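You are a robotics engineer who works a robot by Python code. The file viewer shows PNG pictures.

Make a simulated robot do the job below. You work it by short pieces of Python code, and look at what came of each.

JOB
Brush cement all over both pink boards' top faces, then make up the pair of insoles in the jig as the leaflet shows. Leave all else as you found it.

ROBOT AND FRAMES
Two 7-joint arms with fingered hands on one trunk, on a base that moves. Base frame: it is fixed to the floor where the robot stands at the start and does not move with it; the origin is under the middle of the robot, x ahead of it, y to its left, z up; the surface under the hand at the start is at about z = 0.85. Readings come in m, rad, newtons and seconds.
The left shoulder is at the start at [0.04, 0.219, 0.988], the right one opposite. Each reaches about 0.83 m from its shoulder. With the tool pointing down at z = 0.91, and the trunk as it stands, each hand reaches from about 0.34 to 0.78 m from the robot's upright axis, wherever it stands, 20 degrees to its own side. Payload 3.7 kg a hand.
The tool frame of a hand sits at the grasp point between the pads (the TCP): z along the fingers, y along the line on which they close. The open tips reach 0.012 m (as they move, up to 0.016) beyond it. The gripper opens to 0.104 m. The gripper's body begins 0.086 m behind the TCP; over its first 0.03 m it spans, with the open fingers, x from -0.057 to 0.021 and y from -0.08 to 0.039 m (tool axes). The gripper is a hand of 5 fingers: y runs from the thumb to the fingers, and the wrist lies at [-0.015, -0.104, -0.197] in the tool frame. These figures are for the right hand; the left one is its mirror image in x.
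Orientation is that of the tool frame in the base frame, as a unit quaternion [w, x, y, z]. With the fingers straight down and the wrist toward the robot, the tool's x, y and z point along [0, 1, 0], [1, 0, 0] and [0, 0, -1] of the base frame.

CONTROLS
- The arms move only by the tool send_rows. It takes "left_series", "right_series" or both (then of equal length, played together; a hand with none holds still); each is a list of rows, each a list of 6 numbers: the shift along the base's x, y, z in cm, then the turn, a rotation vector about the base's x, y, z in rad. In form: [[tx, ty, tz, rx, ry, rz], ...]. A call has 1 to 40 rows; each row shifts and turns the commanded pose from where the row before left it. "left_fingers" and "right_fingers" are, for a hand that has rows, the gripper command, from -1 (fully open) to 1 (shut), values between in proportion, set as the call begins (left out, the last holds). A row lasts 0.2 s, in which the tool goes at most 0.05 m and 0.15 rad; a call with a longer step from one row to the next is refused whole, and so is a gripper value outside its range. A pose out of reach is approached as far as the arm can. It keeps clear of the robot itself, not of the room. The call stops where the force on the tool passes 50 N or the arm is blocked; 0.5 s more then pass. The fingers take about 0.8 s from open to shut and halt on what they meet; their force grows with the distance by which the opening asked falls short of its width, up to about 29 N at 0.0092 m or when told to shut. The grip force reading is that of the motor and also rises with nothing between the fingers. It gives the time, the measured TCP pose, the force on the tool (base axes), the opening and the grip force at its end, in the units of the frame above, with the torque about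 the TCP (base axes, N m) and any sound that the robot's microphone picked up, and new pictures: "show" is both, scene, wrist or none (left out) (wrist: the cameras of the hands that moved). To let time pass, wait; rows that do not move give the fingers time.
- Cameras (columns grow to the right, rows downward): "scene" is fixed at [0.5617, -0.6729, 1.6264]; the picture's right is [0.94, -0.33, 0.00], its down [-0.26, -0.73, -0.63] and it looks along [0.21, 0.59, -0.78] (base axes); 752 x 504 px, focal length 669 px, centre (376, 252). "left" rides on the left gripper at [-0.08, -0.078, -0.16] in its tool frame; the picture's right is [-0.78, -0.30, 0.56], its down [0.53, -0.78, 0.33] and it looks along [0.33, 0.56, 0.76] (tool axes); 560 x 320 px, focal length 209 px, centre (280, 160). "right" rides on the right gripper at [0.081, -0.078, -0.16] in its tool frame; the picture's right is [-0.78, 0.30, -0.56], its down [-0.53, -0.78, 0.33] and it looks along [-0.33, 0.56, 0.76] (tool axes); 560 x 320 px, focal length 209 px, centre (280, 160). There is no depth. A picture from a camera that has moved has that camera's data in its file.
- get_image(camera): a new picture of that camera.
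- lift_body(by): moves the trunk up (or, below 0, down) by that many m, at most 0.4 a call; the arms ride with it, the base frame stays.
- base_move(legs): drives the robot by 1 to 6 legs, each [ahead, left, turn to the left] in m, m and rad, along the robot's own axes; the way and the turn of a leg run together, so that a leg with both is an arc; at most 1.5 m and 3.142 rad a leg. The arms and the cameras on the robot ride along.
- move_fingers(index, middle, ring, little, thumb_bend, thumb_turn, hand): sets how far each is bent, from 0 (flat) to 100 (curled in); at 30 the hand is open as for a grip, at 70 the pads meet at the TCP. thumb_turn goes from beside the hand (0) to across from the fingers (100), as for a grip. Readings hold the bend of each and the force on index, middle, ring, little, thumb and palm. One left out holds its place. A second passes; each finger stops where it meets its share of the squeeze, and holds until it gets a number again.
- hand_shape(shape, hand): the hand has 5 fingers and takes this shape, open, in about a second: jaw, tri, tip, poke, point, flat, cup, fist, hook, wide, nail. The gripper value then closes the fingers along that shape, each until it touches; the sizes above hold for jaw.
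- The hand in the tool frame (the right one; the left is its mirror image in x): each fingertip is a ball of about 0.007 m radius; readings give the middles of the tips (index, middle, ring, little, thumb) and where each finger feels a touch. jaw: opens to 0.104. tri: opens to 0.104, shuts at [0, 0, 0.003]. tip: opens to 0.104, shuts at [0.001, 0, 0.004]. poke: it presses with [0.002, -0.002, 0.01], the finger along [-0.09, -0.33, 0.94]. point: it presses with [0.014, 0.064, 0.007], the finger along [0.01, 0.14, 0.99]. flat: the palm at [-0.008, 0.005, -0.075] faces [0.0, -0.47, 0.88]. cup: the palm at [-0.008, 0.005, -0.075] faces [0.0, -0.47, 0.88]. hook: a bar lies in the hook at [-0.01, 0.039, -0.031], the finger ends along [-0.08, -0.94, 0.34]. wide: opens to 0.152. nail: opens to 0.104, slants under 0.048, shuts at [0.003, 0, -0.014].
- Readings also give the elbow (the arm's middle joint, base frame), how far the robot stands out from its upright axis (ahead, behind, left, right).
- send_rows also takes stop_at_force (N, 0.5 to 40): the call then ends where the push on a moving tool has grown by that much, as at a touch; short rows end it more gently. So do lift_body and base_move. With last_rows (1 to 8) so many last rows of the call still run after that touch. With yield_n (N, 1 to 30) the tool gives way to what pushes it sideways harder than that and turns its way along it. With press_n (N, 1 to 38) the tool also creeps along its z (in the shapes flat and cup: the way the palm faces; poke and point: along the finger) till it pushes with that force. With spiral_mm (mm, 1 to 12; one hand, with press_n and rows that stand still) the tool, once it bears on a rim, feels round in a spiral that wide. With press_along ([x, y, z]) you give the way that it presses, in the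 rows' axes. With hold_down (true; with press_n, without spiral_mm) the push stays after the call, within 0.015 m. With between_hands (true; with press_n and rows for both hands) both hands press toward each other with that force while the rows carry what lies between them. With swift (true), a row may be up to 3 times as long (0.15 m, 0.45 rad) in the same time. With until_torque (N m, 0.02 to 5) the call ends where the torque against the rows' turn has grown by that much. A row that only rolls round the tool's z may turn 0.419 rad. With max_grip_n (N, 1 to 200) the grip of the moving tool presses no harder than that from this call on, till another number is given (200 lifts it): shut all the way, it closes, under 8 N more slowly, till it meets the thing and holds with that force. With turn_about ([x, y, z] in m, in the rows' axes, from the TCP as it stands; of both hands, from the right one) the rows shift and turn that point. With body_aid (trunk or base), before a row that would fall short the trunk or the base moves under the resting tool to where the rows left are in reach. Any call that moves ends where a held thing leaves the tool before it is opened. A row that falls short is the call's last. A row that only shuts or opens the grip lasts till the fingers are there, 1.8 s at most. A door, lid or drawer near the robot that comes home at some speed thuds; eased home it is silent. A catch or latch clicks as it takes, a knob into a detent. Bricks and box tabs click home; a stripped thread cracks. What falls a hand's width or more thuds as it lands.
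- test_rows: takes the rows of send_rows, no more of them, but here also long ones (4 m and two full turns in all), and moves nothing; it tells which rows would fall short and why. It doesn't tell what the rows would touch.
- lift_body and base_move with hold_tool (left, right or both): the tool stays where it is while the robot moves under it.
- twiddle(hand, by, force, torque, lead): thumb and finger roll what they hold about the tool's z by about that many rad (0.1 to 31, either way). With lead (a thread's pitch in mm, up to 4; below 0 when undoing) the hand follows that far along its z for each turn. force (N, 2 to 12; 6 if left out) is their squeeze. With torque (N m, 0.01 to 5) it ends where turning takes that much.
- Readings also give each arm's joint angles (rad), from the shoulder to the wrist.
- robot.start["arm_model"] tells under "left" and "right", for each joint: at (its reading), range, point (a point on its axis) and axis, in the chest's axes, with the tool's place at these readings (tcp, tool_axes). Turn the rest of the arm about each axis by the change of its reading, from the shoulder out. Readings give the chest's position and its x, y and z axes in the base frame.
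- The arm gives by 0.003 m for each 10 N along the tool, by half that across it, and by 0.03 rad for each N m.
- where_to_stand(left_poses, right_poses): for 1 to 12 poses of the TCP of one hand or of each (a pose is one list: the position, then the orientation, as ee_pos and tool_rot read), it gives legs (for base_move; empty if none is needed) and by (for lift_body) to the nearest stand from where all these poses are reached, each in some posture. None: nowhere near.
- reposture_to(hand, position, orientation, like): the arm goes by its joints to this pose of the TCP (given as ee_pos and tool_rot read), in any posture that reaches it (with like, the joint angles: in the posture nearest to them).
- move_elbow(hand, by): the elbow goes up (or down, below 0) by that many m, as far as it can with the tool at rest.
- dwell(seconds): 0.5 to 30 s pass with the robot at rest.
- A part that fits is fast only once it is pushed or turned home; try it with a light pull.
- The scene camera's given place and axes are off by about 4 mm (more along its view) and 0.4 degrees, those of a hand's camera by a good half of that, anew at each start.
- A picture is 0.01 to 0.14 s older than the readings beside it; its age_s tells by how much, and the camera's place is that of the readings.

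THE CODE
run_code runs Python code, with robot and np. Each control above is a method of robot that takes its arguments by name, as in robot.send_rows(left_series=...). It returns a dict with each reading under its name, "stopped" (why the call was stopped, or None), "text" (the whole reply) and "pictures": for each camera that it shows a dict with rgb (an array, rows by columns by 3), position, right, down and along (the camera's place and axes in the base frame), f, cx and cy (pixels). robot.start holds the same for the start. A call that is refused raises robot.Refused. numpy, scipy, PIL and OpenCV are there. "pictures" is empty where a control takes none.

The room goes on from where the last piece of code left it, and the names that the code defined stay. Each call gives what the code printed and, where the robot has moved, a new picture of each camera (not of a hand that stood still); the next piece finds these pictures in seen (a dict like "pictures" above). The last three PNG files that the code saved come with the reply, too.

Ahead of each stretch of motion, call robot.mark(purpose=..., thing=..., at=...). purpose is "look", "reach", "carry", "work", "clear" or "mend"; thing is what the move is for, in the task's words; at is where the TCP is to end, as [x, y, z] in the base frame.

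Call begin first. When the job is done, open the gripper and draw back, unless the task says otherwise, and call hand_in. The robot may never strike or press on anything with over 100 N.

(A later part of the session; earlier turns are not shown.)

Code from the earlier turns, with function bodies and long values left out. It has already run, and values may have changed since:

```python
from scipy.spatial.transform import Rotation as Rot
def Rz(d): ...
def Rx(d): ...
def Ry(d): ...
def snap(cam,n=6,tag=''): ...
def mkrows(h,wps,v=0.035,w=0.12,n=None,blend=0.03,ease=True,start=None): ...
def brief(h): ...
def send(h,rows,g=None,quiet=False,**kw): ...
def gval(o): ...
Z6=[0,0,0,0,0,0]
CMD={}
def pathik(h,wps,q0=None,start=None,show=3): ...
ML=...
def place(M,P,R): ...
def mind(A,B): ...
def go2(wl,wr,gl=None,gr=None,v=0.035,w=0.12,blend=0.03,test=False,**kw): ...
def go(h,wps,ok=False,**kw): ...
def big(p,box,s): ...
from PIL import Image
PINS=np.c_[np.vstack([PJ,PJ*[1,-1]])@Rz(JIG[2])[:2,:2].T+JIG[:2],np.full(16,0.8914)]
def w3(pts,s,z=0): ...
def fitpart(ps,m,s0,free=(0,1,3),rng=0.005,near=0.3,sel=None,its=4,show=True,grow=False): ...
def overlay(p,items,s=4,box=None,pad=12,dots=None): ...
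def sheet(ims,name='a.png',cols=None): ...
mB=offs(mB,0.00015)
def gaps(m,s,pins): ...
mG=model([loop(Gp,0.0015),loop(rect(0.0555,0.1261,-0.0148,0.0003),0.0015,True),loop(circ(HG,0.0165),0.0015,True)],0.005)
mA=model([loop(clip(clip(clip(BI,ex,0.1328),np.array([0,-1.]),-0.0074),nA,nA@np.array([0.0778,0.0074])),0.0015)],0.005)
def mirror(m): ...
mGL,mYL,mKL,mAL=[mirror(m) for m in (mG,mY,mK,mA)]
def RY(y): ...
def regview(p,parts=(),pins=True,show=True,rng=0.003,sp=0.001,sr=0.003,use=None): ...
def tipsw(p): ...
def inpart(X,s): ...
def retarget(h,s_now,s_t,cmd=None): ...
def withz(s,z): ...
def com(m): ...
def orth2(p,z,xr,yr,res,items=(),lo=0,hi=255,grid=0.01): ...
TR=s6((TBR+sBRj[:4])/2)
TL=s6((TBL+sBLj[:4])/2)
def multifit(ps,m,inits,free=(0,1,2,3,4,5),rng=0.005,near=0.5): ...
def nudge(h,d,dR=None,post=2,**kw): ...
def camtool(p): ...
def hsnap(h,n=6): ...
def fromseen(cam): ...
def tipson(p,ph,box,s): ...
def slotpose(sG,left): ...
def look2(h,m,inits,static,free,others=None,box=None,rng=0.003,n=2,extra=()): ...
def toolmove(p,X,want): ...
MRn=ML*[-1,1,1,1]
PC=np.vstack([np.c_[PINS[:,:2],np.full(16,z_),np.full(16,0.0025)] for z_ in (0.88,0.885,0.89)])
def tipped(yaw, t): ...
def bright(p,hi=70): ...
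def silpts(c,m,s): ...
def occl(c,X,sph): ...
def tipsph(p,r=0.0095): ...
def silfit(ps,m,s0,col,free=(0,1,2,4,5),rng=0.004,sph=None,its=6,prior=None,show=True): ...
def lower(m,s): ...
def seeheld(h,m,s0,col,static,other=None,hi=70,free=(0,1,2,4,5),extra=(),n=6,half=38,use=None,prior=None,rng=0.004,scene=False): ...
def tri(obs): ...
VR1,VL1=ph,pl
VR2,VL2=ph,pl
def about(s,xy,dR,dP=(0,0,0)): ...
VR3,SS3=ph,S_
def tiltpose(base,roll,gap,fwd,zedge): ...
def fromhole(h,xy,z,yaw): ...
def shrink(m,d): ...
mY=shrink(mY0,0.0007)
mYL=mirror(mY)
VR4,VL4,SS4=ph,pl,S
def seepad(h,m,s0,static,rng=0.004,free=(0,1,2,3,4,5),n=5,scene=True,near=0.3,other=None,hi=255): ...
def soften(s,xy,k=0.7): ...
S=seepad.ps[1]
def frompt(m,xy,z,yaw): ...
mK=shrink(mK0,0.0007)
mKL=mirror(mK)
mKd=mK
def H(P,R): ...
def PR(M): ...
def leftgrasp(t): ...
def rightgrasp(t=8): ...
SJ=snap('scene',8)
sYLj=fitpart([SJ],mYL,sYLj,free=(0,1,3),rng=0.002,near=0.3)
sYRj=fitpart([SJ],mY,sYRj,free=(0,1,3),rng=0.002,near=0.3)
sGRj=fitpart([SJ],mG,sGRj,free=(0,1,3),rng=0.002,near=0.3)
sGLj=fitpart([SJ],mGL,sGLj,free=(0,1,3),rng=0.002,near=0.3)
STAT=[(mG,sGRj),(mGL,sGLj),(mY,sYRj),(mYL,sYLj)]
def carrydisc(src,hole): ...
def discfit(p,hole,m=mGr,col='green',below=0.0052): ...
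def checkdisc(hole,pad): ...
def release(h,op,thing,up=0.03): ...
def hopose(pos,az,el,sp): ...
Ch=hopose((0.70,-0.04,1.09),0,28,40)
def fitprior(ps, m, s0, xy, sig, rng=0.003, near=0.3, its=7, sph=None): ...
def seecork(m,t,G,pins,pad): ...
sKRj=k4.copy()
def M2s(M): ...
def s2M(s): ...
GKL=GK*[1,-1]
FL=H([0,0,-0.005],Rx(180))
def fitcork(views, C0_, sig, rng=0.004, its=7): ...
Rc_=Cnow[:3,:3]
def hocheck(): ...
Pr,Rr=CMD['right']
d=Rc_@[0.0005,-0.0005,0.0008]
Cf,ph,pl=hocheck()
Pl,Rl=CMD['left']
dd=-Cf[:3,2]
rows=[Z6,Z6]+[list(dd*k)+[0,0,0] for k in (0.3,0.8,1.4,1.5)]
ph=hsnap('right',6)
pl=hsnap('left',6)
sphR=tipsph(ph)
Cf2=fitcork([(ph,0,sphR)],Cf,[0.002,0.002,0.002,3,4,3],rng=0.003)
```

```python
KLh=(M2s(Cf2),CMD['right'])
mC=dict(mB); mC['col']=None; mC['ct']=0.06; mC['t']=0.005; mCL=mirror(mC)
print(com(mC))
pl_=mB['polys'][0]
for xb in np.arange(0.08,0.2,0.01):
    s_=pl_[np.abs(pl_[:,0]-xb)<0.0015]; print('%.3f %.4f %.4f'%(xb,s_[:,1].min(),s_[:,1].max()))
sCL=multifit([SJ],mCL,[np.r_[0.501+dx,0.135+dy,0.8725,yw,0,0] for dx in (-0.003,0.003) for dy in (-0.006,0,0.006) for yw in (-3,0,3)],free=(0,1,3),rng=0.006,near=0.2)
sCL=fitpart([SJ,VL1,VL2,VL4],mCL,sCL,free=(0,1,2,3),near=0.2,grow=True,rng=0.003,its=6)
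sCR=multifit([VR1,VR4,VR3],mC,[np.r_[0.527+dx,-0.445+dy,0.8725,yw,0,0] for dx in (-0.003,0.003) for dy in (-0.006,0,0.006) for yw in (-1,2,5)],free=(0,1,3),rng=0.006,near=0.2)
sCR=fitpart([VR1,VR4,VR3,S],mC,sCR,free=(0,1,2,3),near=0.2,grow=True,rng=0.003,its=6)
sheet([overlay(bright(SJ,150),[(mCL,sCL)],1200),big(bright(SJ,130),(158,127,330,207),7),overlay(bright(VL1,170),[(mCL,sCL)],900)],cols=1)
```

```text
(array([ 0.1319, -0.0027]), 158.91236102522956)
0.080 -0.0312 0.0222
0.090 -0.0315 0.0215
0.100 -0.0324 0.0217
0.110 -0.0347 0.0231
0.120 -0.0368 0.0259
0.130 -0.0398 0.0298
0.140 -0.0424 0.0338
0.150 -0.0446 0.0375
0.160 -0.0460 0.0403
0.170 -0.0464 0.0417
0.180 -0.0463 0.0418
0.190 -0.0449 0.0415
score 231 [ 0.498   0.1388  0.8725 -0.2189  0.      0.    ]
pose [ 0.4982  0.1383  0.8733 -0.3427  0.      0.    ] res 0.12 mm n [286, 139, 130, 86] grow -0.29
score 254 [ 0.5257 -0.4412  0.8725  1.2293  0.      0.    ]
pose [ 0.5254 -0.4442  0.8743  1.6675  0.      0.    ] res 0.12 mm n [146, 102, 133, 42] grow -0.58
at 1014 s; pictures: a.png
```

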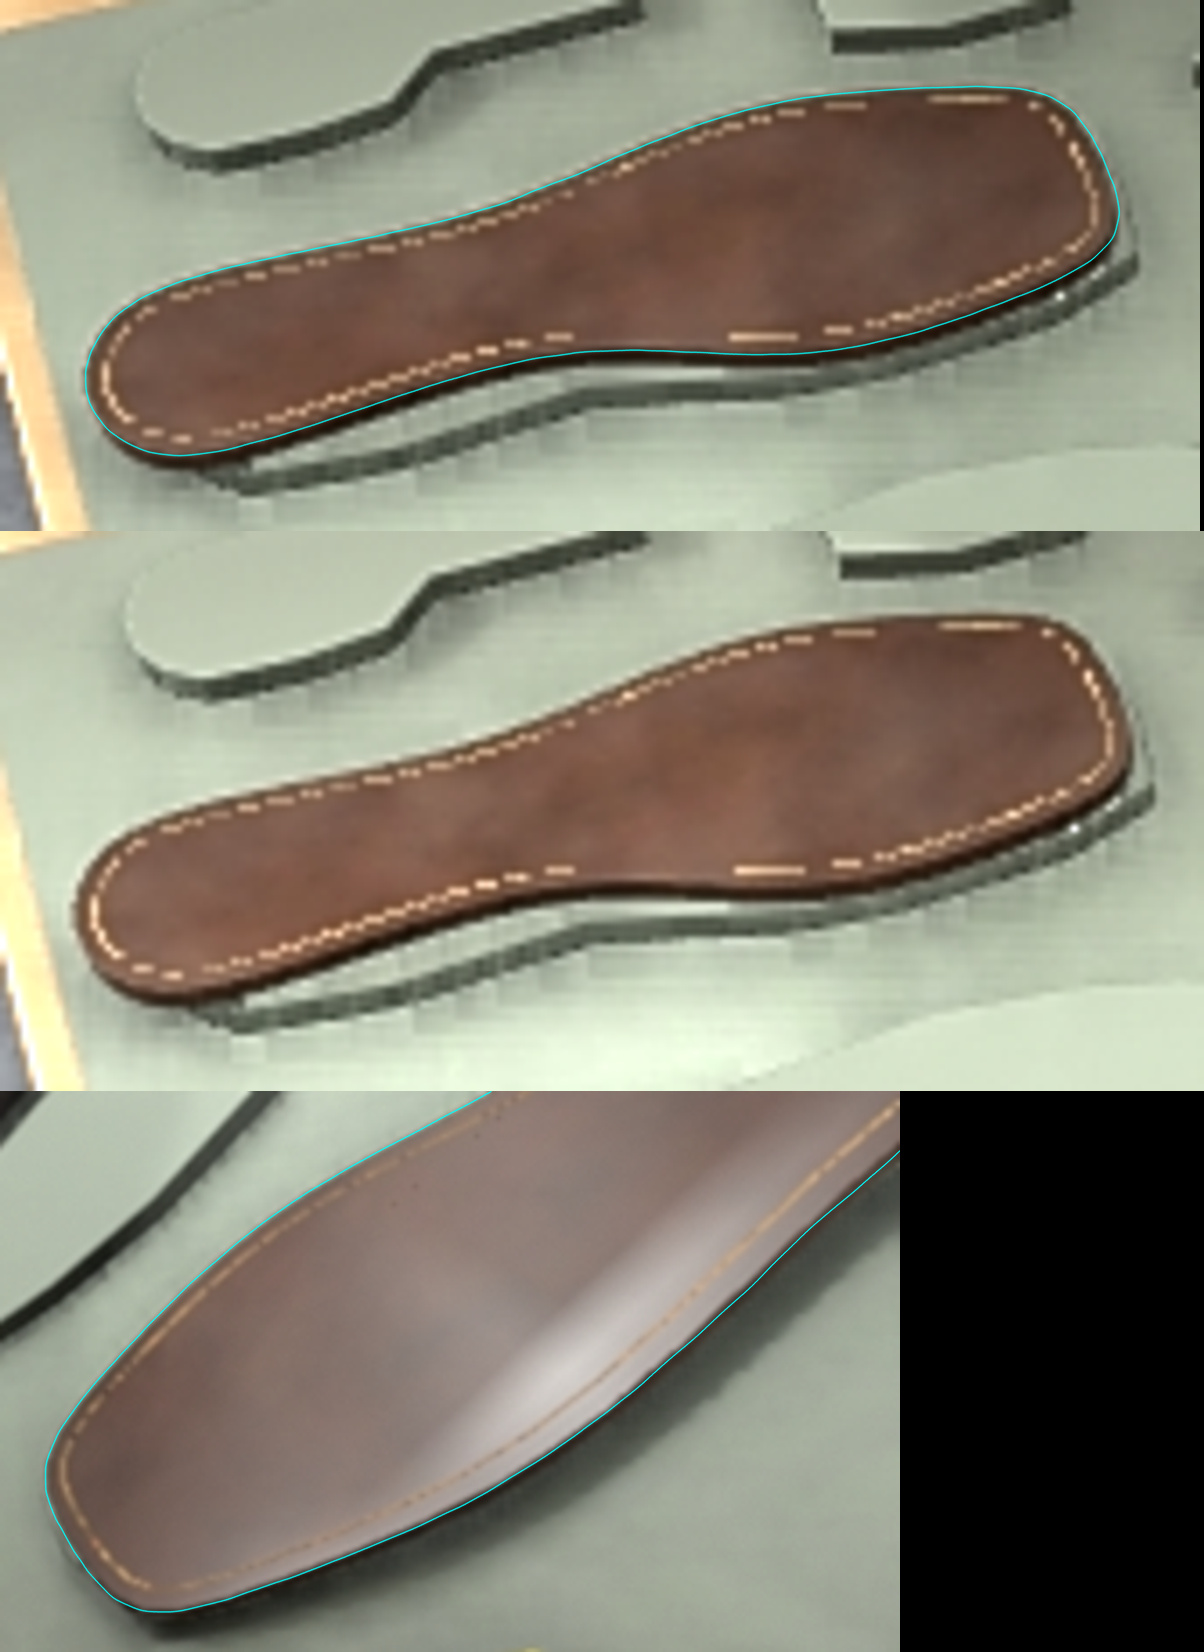

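```python
mC=shrink(mC,0.0004); mCL=mirror(mC)
tKL=withz(TL,0.8808); yf=inpart(w3([[0.2073,0]],sYLj),tKL)[0,0]; print(yf)
tKL[:2]+=Rz(tKL[3])[:2,:2]@[yf+0.0008-0.2075,0]; tKL=about(tKL,GKL,Rz(-0.4)); print(gaps(mKL,tKL,PINS[[0,4]]))
kH,cmdK=KLh
Pq,Rq=retarget('right',kH,withz(tKL,0.8808+0.022),cmd=cmdK); print(Pq,Rq@[0,0,1])
GC=np.array([0.1315,-0.005]); GCL=GC*[1,-1]
RcL=RY(-90+sCL[3]); PcL=w3([GCL],sCL)[0]+[-0.001,0,0]
(Pl,Rl),(Pr,Rr)=CMD['left'],CMD['right']
wl=[(Pl+[-0.005,0.05,-0.01],Rl),(PcL+[0,0.02,0.075],RcL)]
wr=[(Pr+[0.01,-0.03,-0.01],Rr),(Pq+[0,-0.01,0.045],Rq),(Pq+[0,0,0.014],Rq)]
def pairclr(wl,wr,**k):
    nrow=max(len(mkrows('left',wl,start=CMD['left'],**k)),len(mkrows('right',wr,start=CMD['right'],**k)))
    ra=mkrows('left',wl,n=nrow,start=CMD['left'],**k); rb=mkrows('right',wr,n=nrow,start=CMD['right'],**k); a_=list(CMD['left']); b_=list(CMD['right']); cl=[]
    for x,y in zip(ra,rb):
        a_=[a_[0]+np.array(x[:3])/100,Rot.from_rotvec(x[3:]).as_matrix()@a_[1]]; b_=[b_[0]+np.array(y[:3])/100,Rot.from_rotvec(y[3:]).as_matrix()@b_[1]]
        W=place(MRn,*b_); V=place(ML,*a_); cl.append((mind(V,W),(V[:,2]-V[:,3]).min(),(W[:,2]-W[:,3]).min()))
    return np.array(cl)
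cl=pairclr(wl,wr); print(np.round(cl[::3].T,3)); print(pathik('left',wl,show=0)[2],pathik('right',wr,show=0)[2]); go2(wl,wr,test=True)
```

```text
0.20735867914272504
[0.004  0.0047]
[ 0.7706 -0.096   0.8933] [-0.0313 -0.0523 -0.9981]
[[0.067 0.124 0.138 0.148 0.165 0.164 0.132 0.112]
 [0.981 0.975 0.972 0.968 0.967 0.967 0.961 0.949]
 [1.047 1.031 1.015 0.999 0.983 0.966 0.949 0.915]]
(np.float64(4.0033997925238145e-16), np.float64(0.26304167596057026)) (np.float64(5.194314569858868e-16), np.float64(0.5217183399605153))
every row is in reach
left fingertips at the last pose, as now bent (base frame): [[0.628, 0.111, 0.944], [0.638, 0.166, 0.995], [0.654, 0.168, 1.004], [0.665, 0.169, 1.01], [0.629, 0.214, 0.945]]
right fingertips at the last pose, as now bent (base frame): [[0.793, -0.094, 0.919], [0.77, -0.103, 0.964], [0.767, -0.118, 0.972], [0.767, -0.129, 0.978], [0.748, -0.094, 0.922]]
at 1014 s; pictures: scene
```

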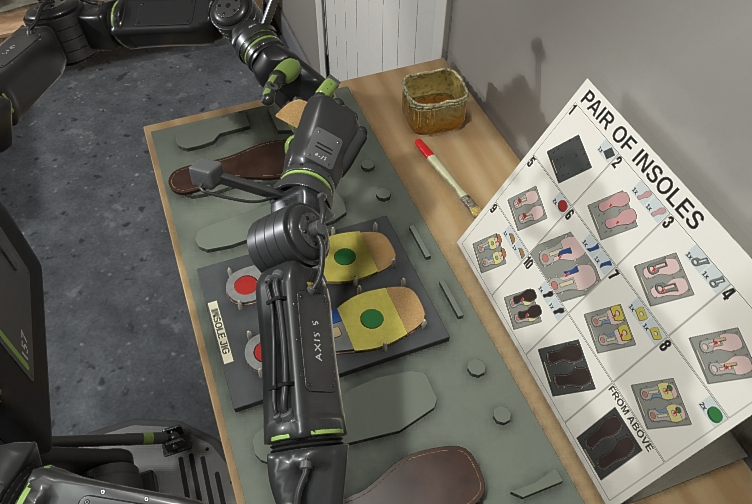

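```python
Rq=RY(1.4)@Ry(-7); Pq=w3([GKL+[0,0.002]],withz(tKL,0.8808+0.022))[0]-Rq@[0.0025,-0.002,-0.0095]+[-0.001,0.001,0]
wr=[(Pr+[0.01,-0.03,-0.01],Rr),(Pq+[0,-0.01,0.045],Rq),(Pq+[0,0,0.014],Rq)]
robot.mark(purpose='carry',thing='left cork toe',at=list(Pq-[0,0,0.02]))
go2(wl,wr,v=0.03)
r=go('right',[(Pq,Rq)],v=0.005,post=1)
seecork.below=0.0052
k1=seecork(mKL,tKL,GKL,[0,4],sYLj); print(np.round(inpart(tipsw(seecork.ps[0])[[0,4]],k1),4))
```

```text
t1019.5 stop: None
left P[0.6294 0.1628 0.9468] F[ 0.4  0.1 -0.4] open 0.0864 grip 0.2 ff[0.0, 0.0, 0.0, 0.0, 0.1, 0.0] q[ 1.21  1.19 -0.87  1.7   2.06 -1.63 -1.01]
right P[ 0.7696 -0.0983  0.9059] F[ 0.2  0.1 -0.2] open 0.0300 grip 4.9 ff[4.7, 0.0, 0.1, 0.0, 4.8, 0.0] q[ 1.66  0.1  -1.59  1.46  0.99 -1.52  1.31]
t1020.5 stop: None right P[ 0.7699 -0.0975  0.8921] F[ 0.6  0.2 -0.7] open 0.0300 grip 4.8 ff[4.8, 0.0, 0.0, 0.0, 4.8, 0.1] q[ 1.63  0.1  -1.6   1.46  0.96 -1.51  1.32]
right dv mm [0.8  2.25 0.96] deg [0.14 0.02 0.42] pins [1, 5, 13] px 0.36 edges [0, 33, 149, 162]
pose [ 0.5453 -0.1085  0.9003  3.3143 -0.0517 -5.4362] c [ 0.7701 -0.0949  0.9005] n [55, 52]
tips z [0.9053 0.9069] target [ 0.7689 -0.097   0.8808] gaps [0.002 0.006] edge in pad frame [[0.208, 0.0372, 0.0164], [0.2105, -0.0324, 0.023]]
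[[0.2462 0.0006 0.0049]
 [0.2018 0.0019 0.0066]]
at 1021 s; pictures: scene, right, left, a.png
```

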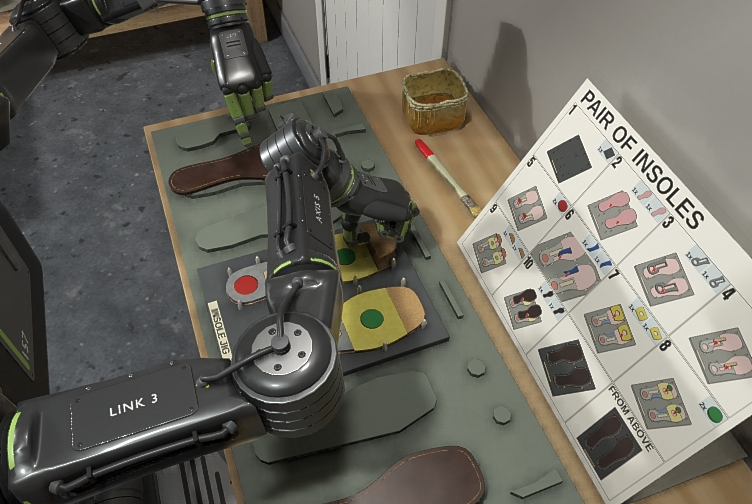

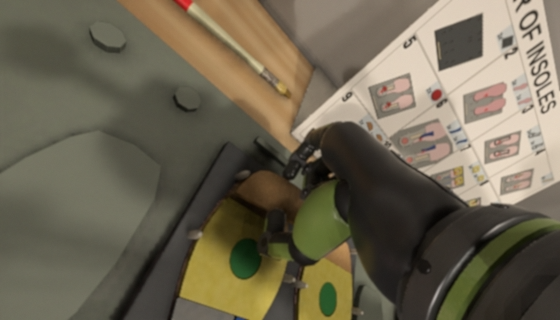

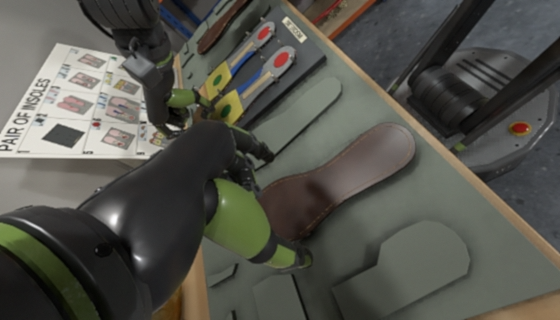

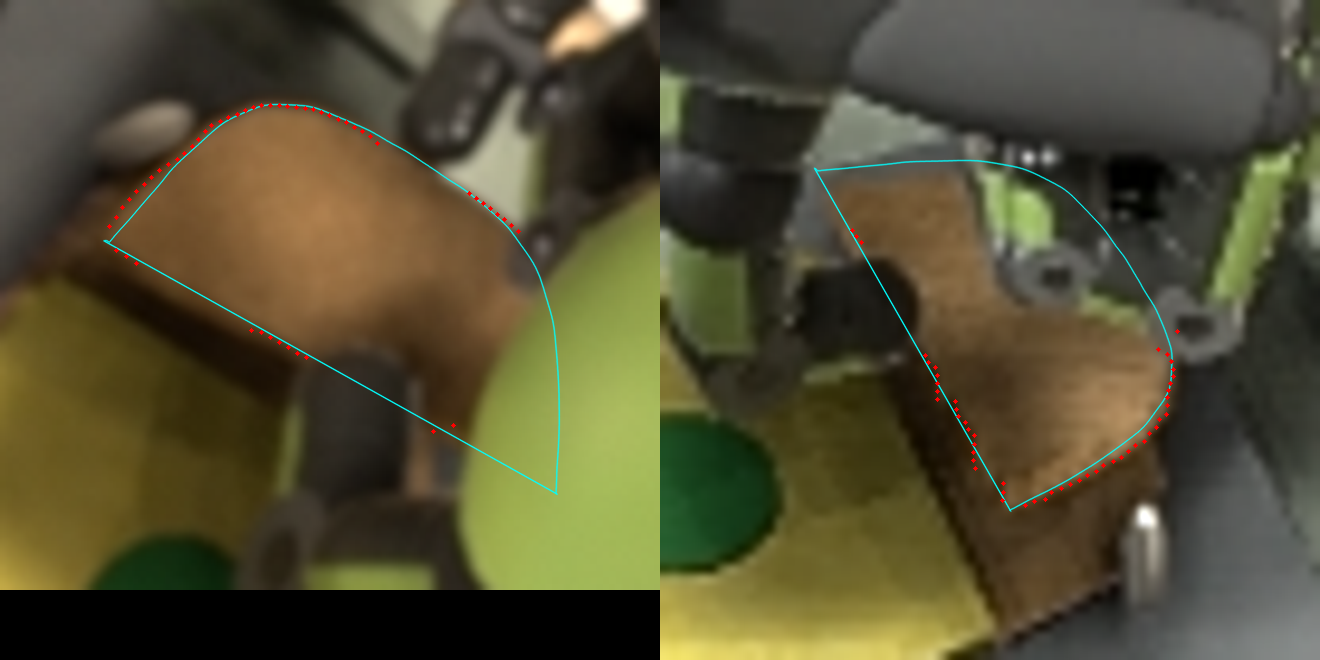

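```python
pl=hsnap('left',8); regview(pl,STAT); VLc=pl
ps=seecork.ps+[bright(pl,130)]
k1b=fitprior(ps,mKL,about(k1,GKL,Rx(-3)),GKL,[0.002,0.002,0.0015,3,3,10],rng=0.004,sph=tipsph(ps[0]),its=8)
print(gaps(mKL,k1b,PINS[[0,4]]),np.round(inpart(tipsw(ps[0])[[0,4]],k1b),4))
sheet([overlay(p_,[(mKL,k1b),(mYL,sYLj)][:1],520,pad=12,dots=e[1]) for p_,e in zip(ps,fitpart.E)],cols=3)
```

```text
left dv mm [ 0.32 -2.16 -0.02] deg [0.06 0.28 0.09] pins [2, 3, 6, 7, 8, 10, 11, 12] px 0.28 edges [354, 375, 179, 146]
pose [ 0.5459 -0.1111  0.8941  3.9939 -1.3041 -7.2826] c [ 0.7705 -0.0949  0.8991] n [64, 52, 4]
[0.002  0.0058] [[0.2459 0.0001 0.0057]
 [0.2016 0.0017 0.0086]]
at 1021 s; pictures: a.png
```

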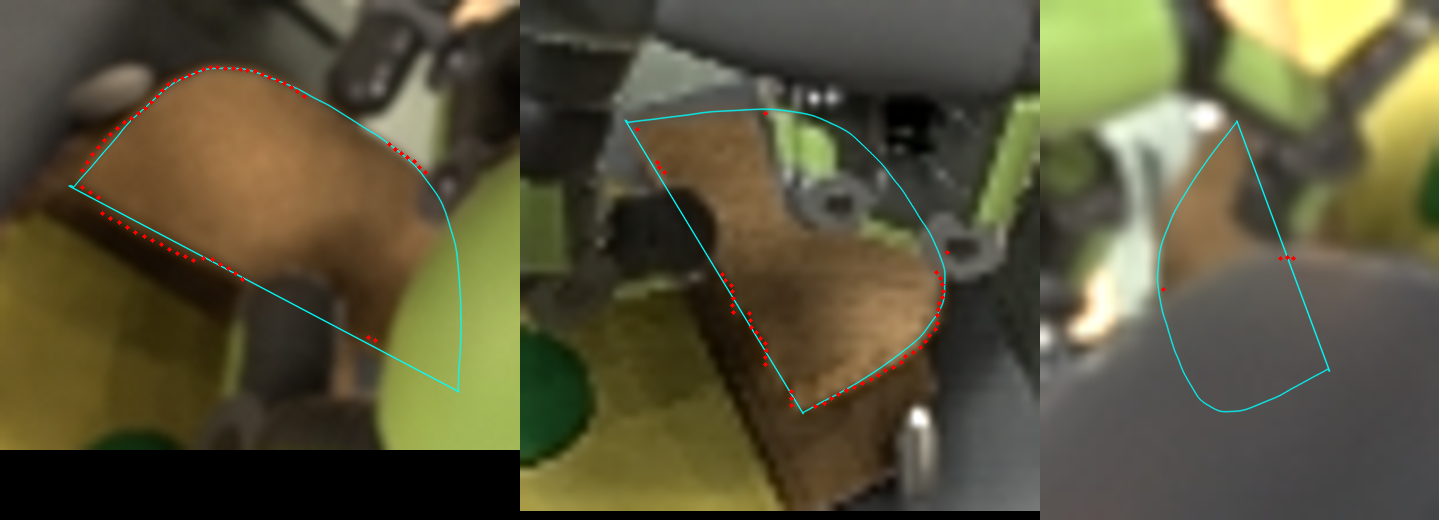

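```python
kk=about(k1,GKL,Rz(0.2)@Rx(-0.6),(0.0002,0,-0.0005))
Pq,Rq=retarget('right',soften(kk,GKL,0.9),withz(tKL,0.8808+0.0072)); Pc,Rc=CMD['right']; print(Pq-Pc,mind(place(MRn,Pq-[0,0,0.005],Rq),PC))
r=go('right',[(np.r_[Pq[:2],Pc[2]-0.001],Rq),(Pq,Rq)],v=0.003,w=0.04,post=1,stop_at_force=2,blend=0.002)
seecork.below=0.0058
k2=seecork(mKL,tKL,GKL,[0,4],sYLj)
```

```text
[-0.0014 -0.0015 -0.0122] 0.007290350924154665
t1022.6 stop: None right P[ 0.7689 -0.0997  0.8796] F[0.1 0.3 1.1] open 0.0299 grip 5.2 ff[4.9, 0.1, 0.0, 0.0, 4.9, 0.0] q[ 1.58  0.15 -1.58  1.51  0.94 -1.47  1.4 ]
right dv mm [-0.24  0.09  0.73] deg [ 0.14 -0.1   0.35] pins [0, 1, 5, 13] px 0.31 edges [0, 26, 147, 142]
pose [ 0.5439 -0.1053  0.8861  1.8516 -0.3242 -4.0291] c [ 0.7689 -0.0976  0.8873] n [60, 47]
tips z [0.8919 0.8941] target [ 0.7689 -0.097   0.8808] gaps [0.0046 0.0042] edge in pad frame [[0.2077, 0.0352, 0.004], [0.2084, -0.0346, 0.0089]]
at 1023 s; pictures: scene, right, a.png
```

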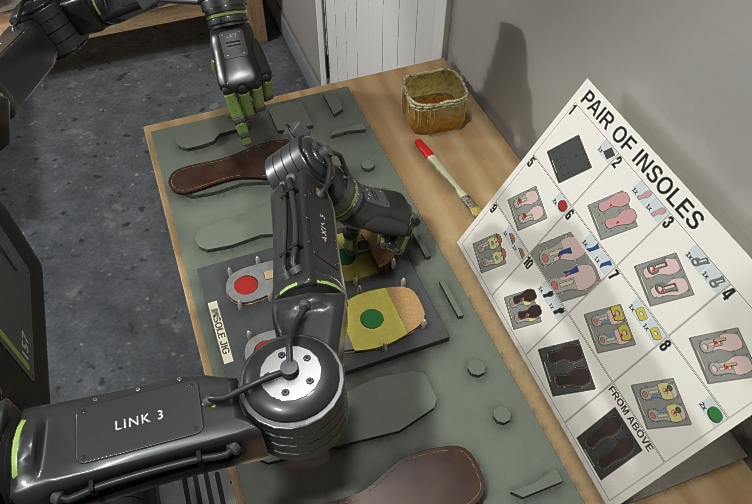

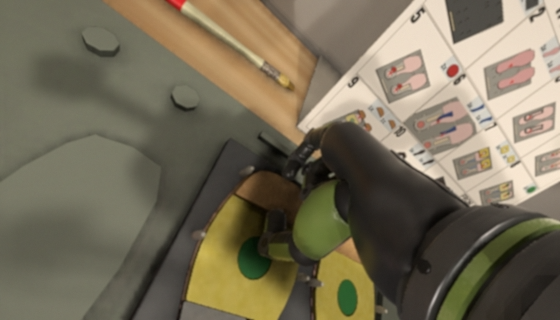

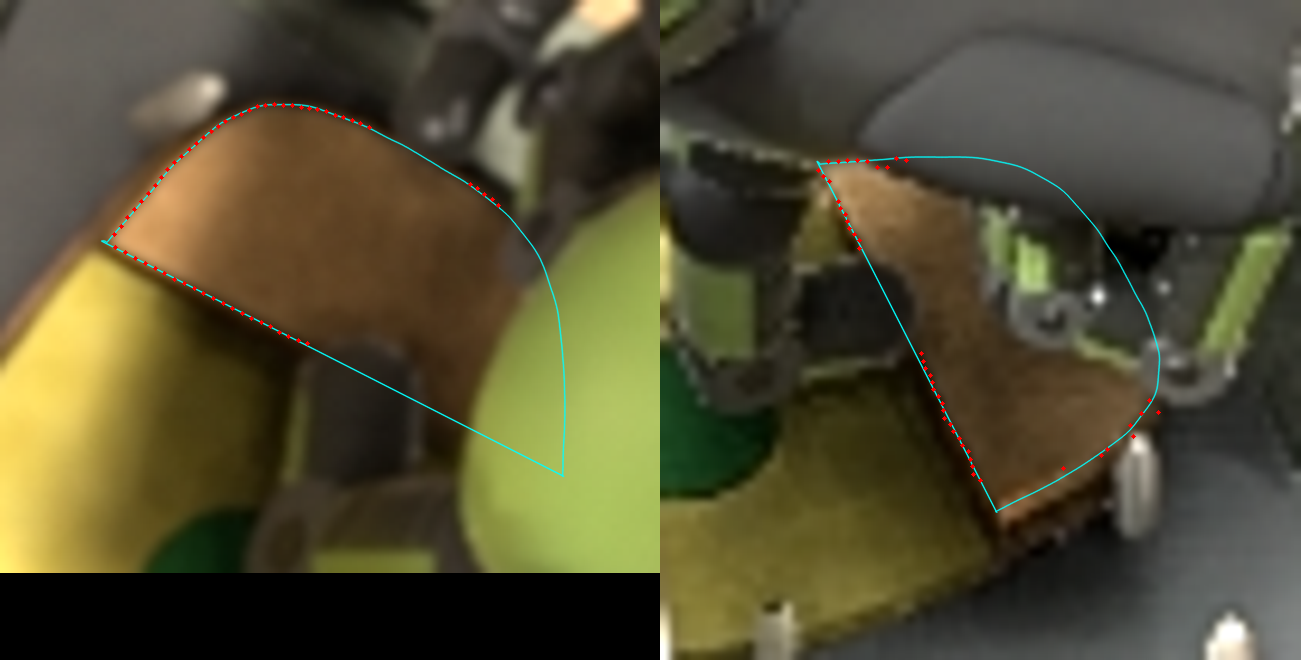

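```python
Pc,Rc=CMD['right']; Rn=Rz(-0.6)@Rx(2)@Rc
r=go('right',[(Pc+[0.0003,0.0006,-0.002],Rn),(Pc+[0.0003,0.0006,-0.0044],Rn),(Pc+[-0.0003,0.0006,-0.0048],Rn)],v=0.002,w=0.02,post=2,stop_at_force=2,blend=0.0005)
k3=seecork(mKL,tKL,GKL,[0,4],sYLj)
```

```text
t1024.2 stop: None right P[ 0.769  -0.098   0.8756] F[ 0.1  0.1 -0.1] open 0.0299 grip 5.0 ff[4.9, 0.0, 0.0, 0.0, 4.9, 0.1] q[ 1.57  0.17 -1.57  1.53  0.92 -1.45  1.42]
right dv mm [0.   1.03 1.38] deg [ 0.03 -0.03  0.24] pins [0, 1, 13] px 0.24 edges [0, 22, 129, 139]
pose [ 0.5433 -0.1033  0.8826  1.2685 -0.0321 -2.5865] c [ 0.7685 -0.0978  0.8827] n [63, 48]
tips z [0.8873 0.8894] target [ 0.7689 -0.097   0.8808] gaps [0.0048 0.0043] edge in pad frame [[0.2076, 0.0352, 0.0004], [0.2076, -0.0347, 0.0035]]
at 1024 s; pictures: scene, right, a.png
```

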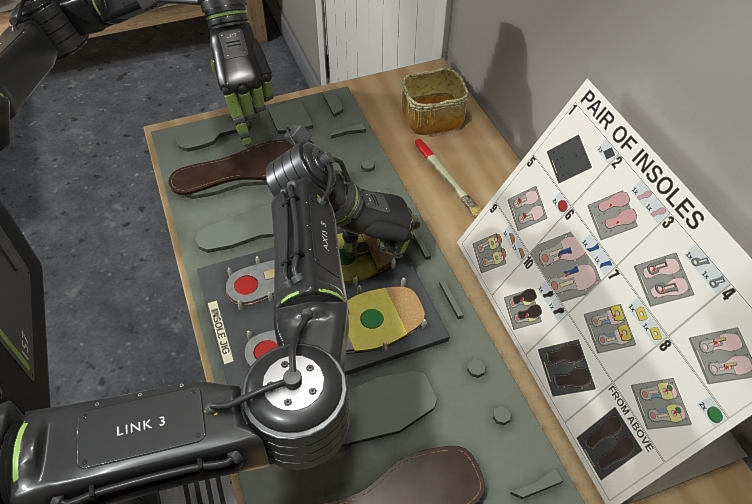

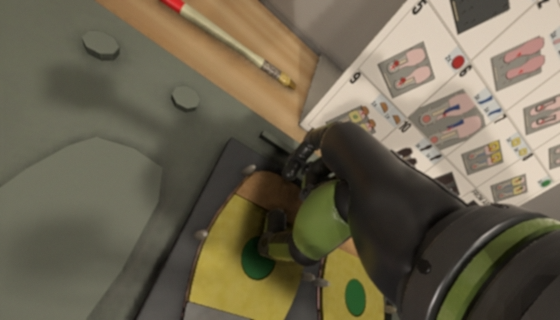

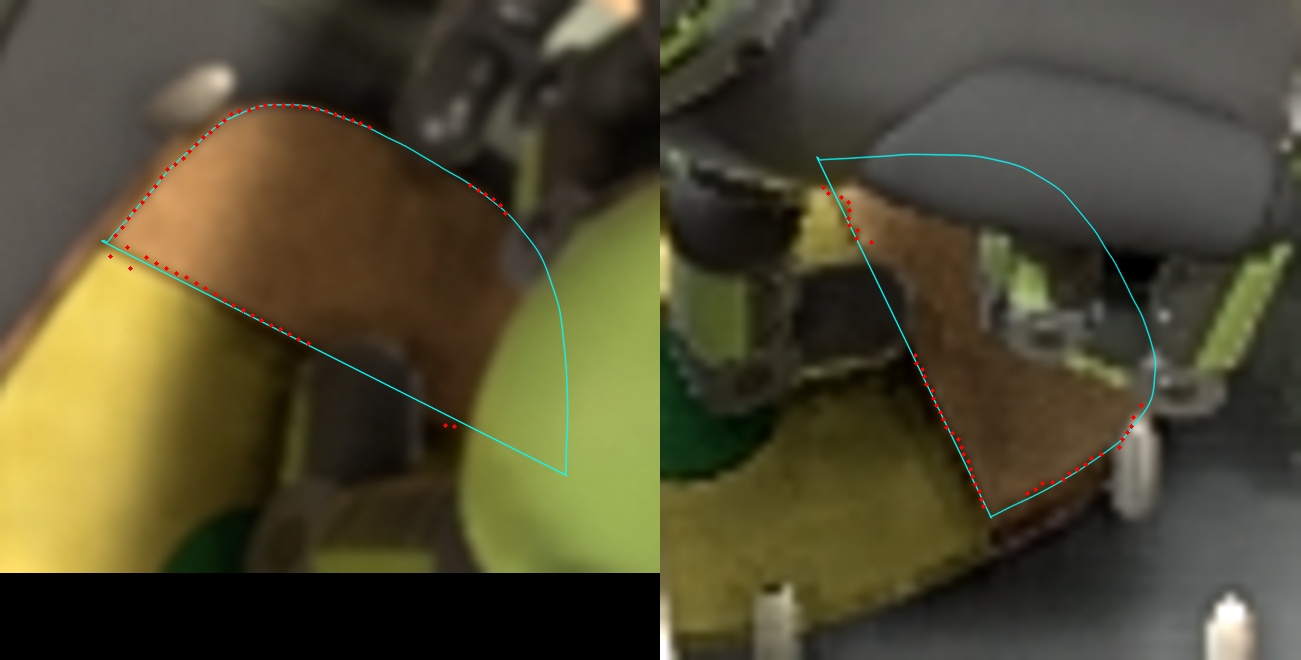

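```python
release('right',0.043,'left cork toe')
k4=seepad('right',mKL,withz(tKL,0.8808),STAT,hi=170,rng=0.003,free=(0,1,3))
print(w3([GKL],k4),gaps(mKL,k4,PINS[[0,4]]),np.round(inpart(w3([[0.2075,0.035],[0.2075,-0.035]],k4),sYLj),4).tolist())
sKLj=k4.copy()
```

```text
t1026.6 stop: None right P[ 0.7689 -0.0982  0.9047] F[ 0.  -0.2 -0.5] open 0.0429 grip 0.1 ff[0.1, 0.1, 0.1, 0.0, 0.1, 0.0] q[ 1.61  0.17 -1.53  1.52  0.96 -1.49  1.39]
right dv mm [ 0.84  0.59 -0.32] deg [ 0.18 -0.03  0.32] pins [0, 1, 9, 13] px 0.35 edges [0, 39, 158, 170]
pose [ 0.5433 -0.1013  0.8808  0.573   0.      0.    ] res 0.30 mm n [105, 89] 
tips [[0.2538, 0.0025, 0.0371], [0.1947, 0.0027, 0.0393]]
[[ 0.7685 -0.0986  0.8808]] [0.0054 0.0036] [[0.208, 0.0347, 0.0], [0.2072, -0.0353, 0.0]]
at 1027 s; pictures: scene, right, a.png
```

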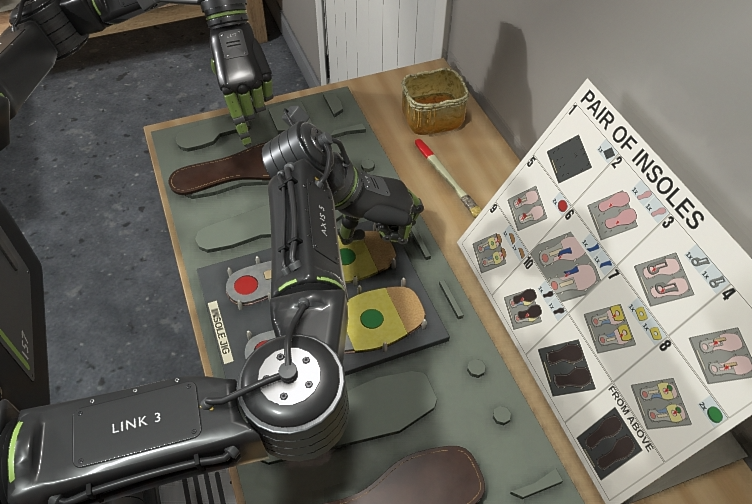

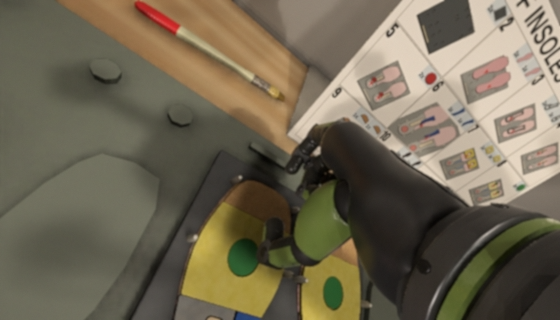

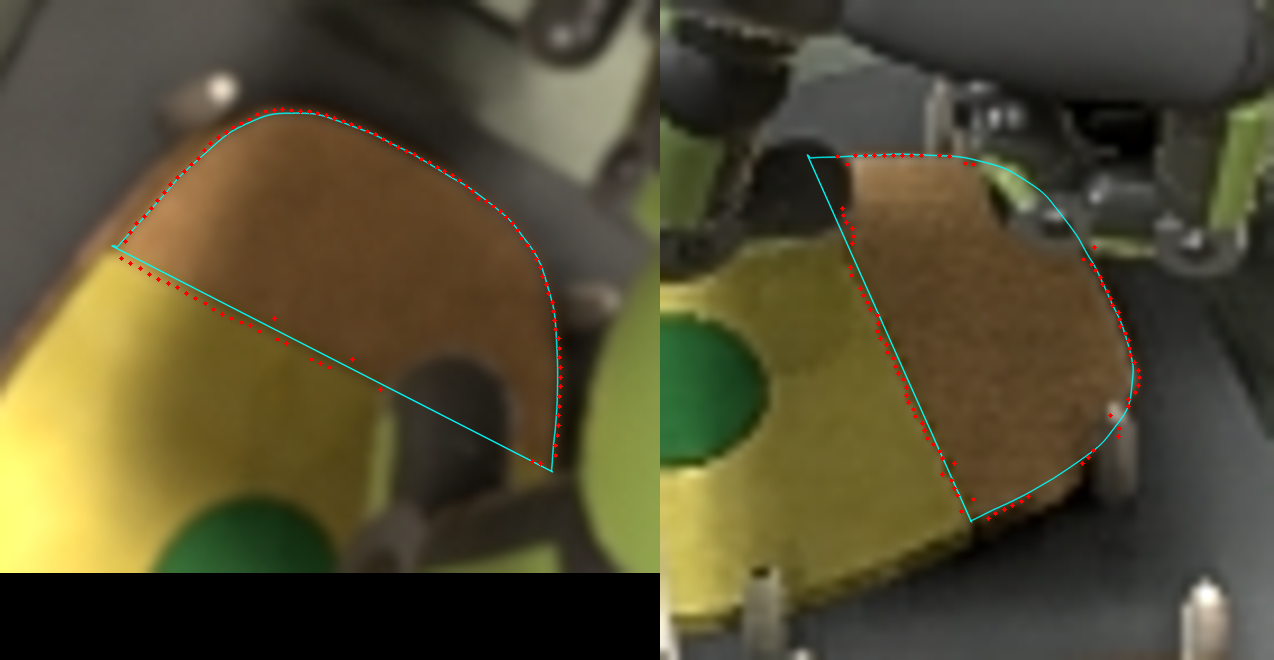

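```python
RcR=RY(90+sCR[3]); PcR=w3([GC],sCR)[0]+[-0.001,0,0]
Pr,Rr=CMD['right']
wr=[(Pr+[-0.01,-0.04,0.025],Rr),(PcR+[0,0,0.06],RcR)]
print(pathik('right',wr+[(PcR,RcR)],show=0)[2])
robot.mark(purpose='reach',thing='covers',at=list(PcR))
r=go('right',wr)
SJ=snap('scene',10)
fits={}
for nm,m,s0 in [('GR',mG,sGRj),('GL',mGL,sGLj),('AR',mA,sGRj),('AL',mAL,sGLj),('YR',mY,sYRj),('YL',mYL,sYLj),('KR',mK,sKRj),('KL',mKL,sKLj)]:
    s=fitpart([SJ],m,s0,free=(0,1,3),rng=0.003,near=0.3,show=False); fits[nm]=s; T_=TR if nm[1]=='R' else TL; c_=com(m)[0]
    print(nm,'offset mm',np.round((w3([c_],s)-w3([c_],withz(T_,0.8808)))[0,:2]*1000,1),'yaw',round(s[3]-T_[3],2))
Image.fromarray(big(SJ,(205,215,445,385),6)).save('a.png')
Image.fromarray(orth2(SJ,0.8808,(0.53,0.81),(-0.28,-0.03),0.00025,[],0,255,grid=0)).save('b.png')
```

```text
(np.float64(5.123957658887146e-16), np.float64(0.5131945382123106))
t1031.0 stop: None right P[ 0.6547 -0.445   0.932 ] F[-0.7  0.1 -0.2] open 0.0429 grip 0.0 ff[0.1, 0.1, 0.0, 0.0, 0.0, 0.1] q[ 1.47  1.19 -1.26  1.61  2.15 -1.51 -1.14]
GR offset mm [-0.6  0.2] yaw 0.86
GL offset mm [0.7 1.4] yaw -0.68
AR offset mm [0. 1.] yaw 1.13
AL offset mm [0.9 0. ] yaw -2.49
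YR offset mm [-1.1 -0.1] yaw 0.35
YL offset mm [-0.2 -0.4] yaw -1.14
KR offset mm [-1.1 -0.2] yaw 0.23
KL offset mm [-0.1 -1.3] yaw -0.51
at 1031 s; pictures: scene, right, a.png, b.png
```

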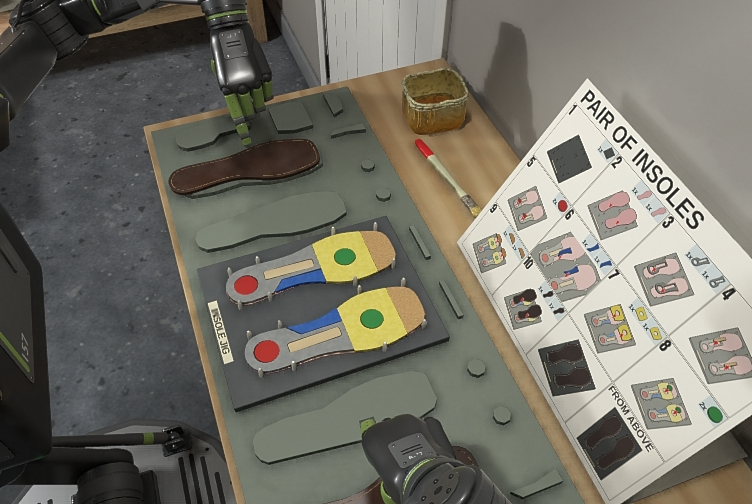

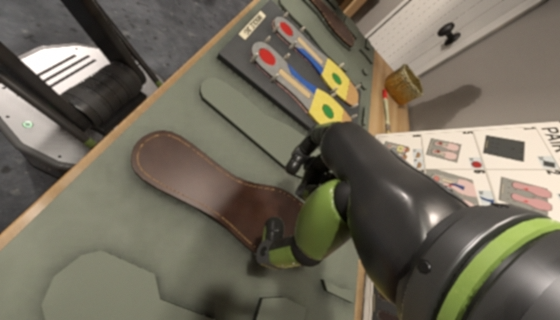

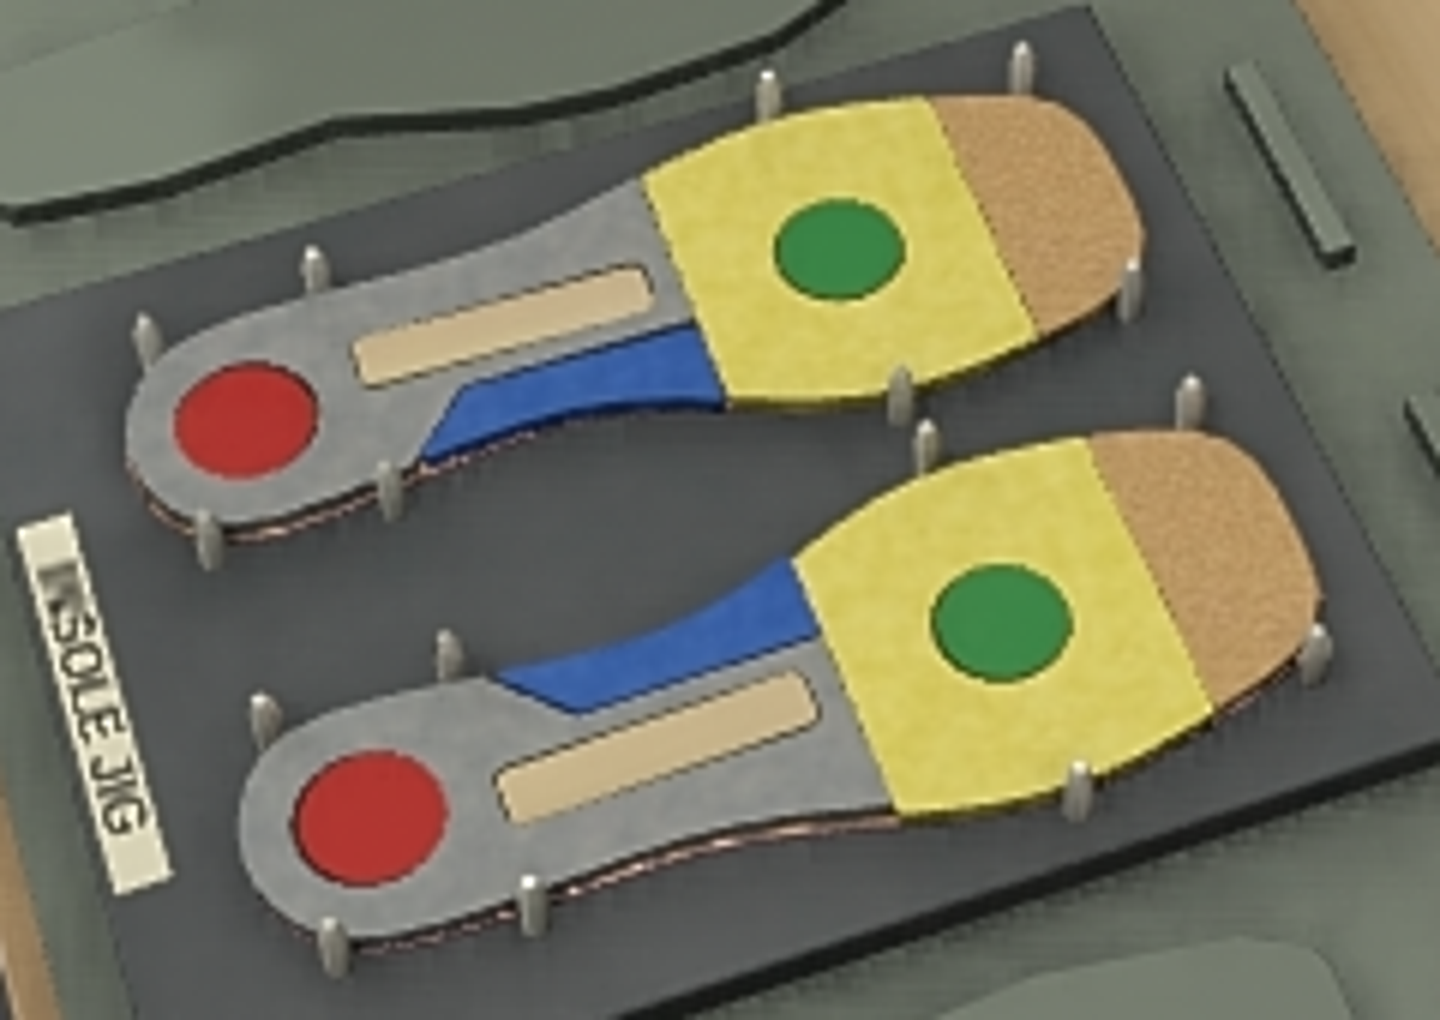

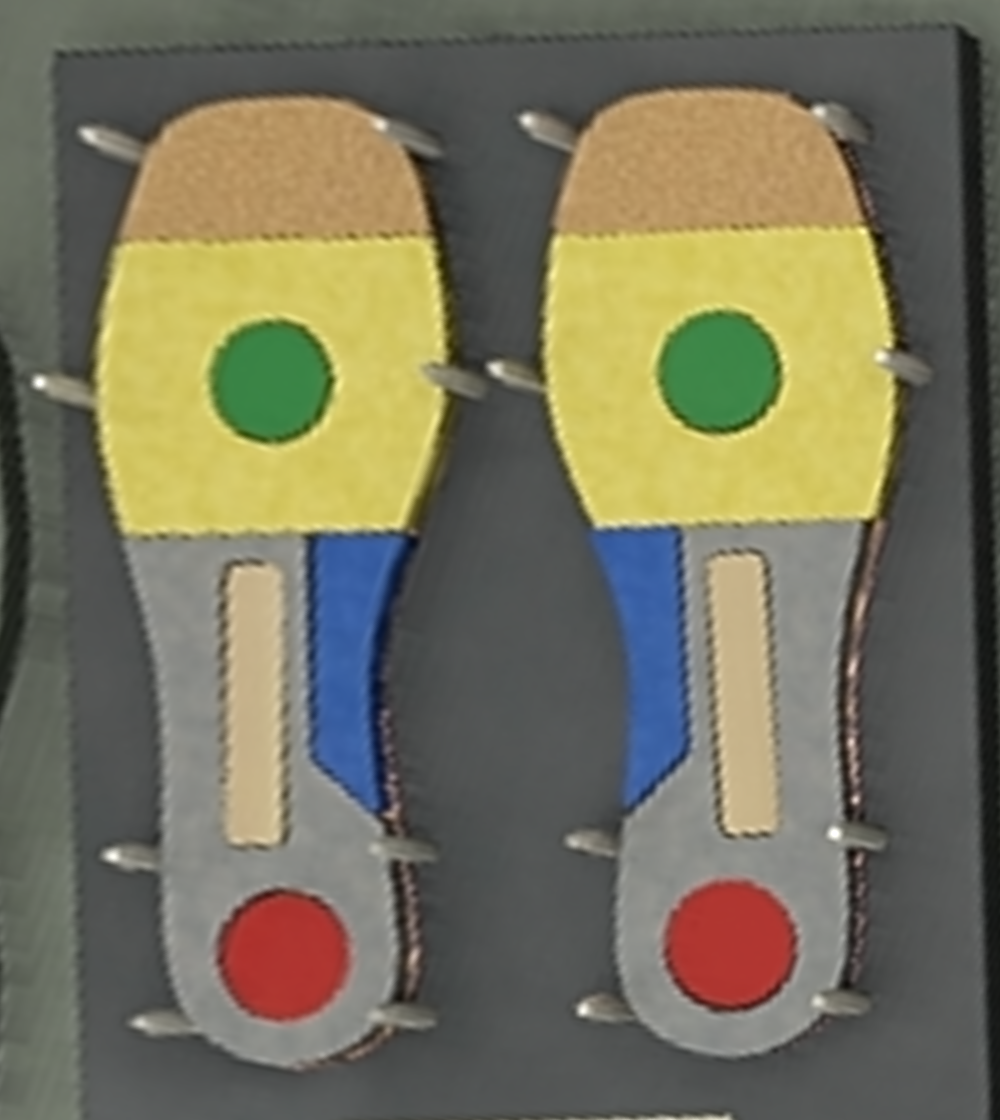

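```python
ph=hsnap('right',8); regview(ph,[(mG,fits['GR']),(mY,fits['YR']),(mGL,fits['GL'])]); VRc=ph
pl=hsnap('left',8); regview(pl,[(mG,fits['GR']),(mY,fits['YR']),(mGL,fits['GL']),(mYL,fits['YL'])]); VLc=pl
sCR=fitpart([VRc,VR1,VR4,SS4],mC,sCR,free=(0,1,2,3),near=0.2,grow=True,rng=0.003,its=6)
sCL=fitpart([VLc,SJ,VL1,VL4],mCL,sCL,free=(0,1,2,3),near=0.2,grow=True,rng=0.003,its=6)
sheet([orth2(SJ,0.8675,(0.56,0.70),(0.07,0.21),0.0002,[(mCL,sCL)],20,150),orth2(VLc,0.8675,(0.56,0.70),(0.07,0.21),0.0002,[(mCL,sCL)],20,150),overlay(bright(VRc,150),[(mC,sCR)],700),overlay(bright(VLc,150),[(mCL,sCL)],700)],cols=2)
```

```text
right dv mm [ 0.77 -0.24  0.17] deg [-0.13  0.1   0.01] pins [1, 2, 3, 4, 6, 7, 10, 11, 12, 14, 15] px 0.36 edges [368, 169, 310]
left dv mm [ 0.14 -0.51 -0.26] deg [ 0.21  0.05 -0.08] pins [2, 3, 4, 6, 7, 8, 9, 11, 12, 14] px 0.30 edges [360, 204, 380, 162]
pose [ 0.5254 -0.445   0.8745  1.9221  0.      0.    ] res 0.20 mm n [209, 145, 102, 106] grow -0.28
pose [ 0.4983  0.1377  0.8735 -0.1372  0.      0.    ] res 0.19 mm n [194, 285, 141, 87] grow -0.14
at 1031 s; pictures: a.png
```

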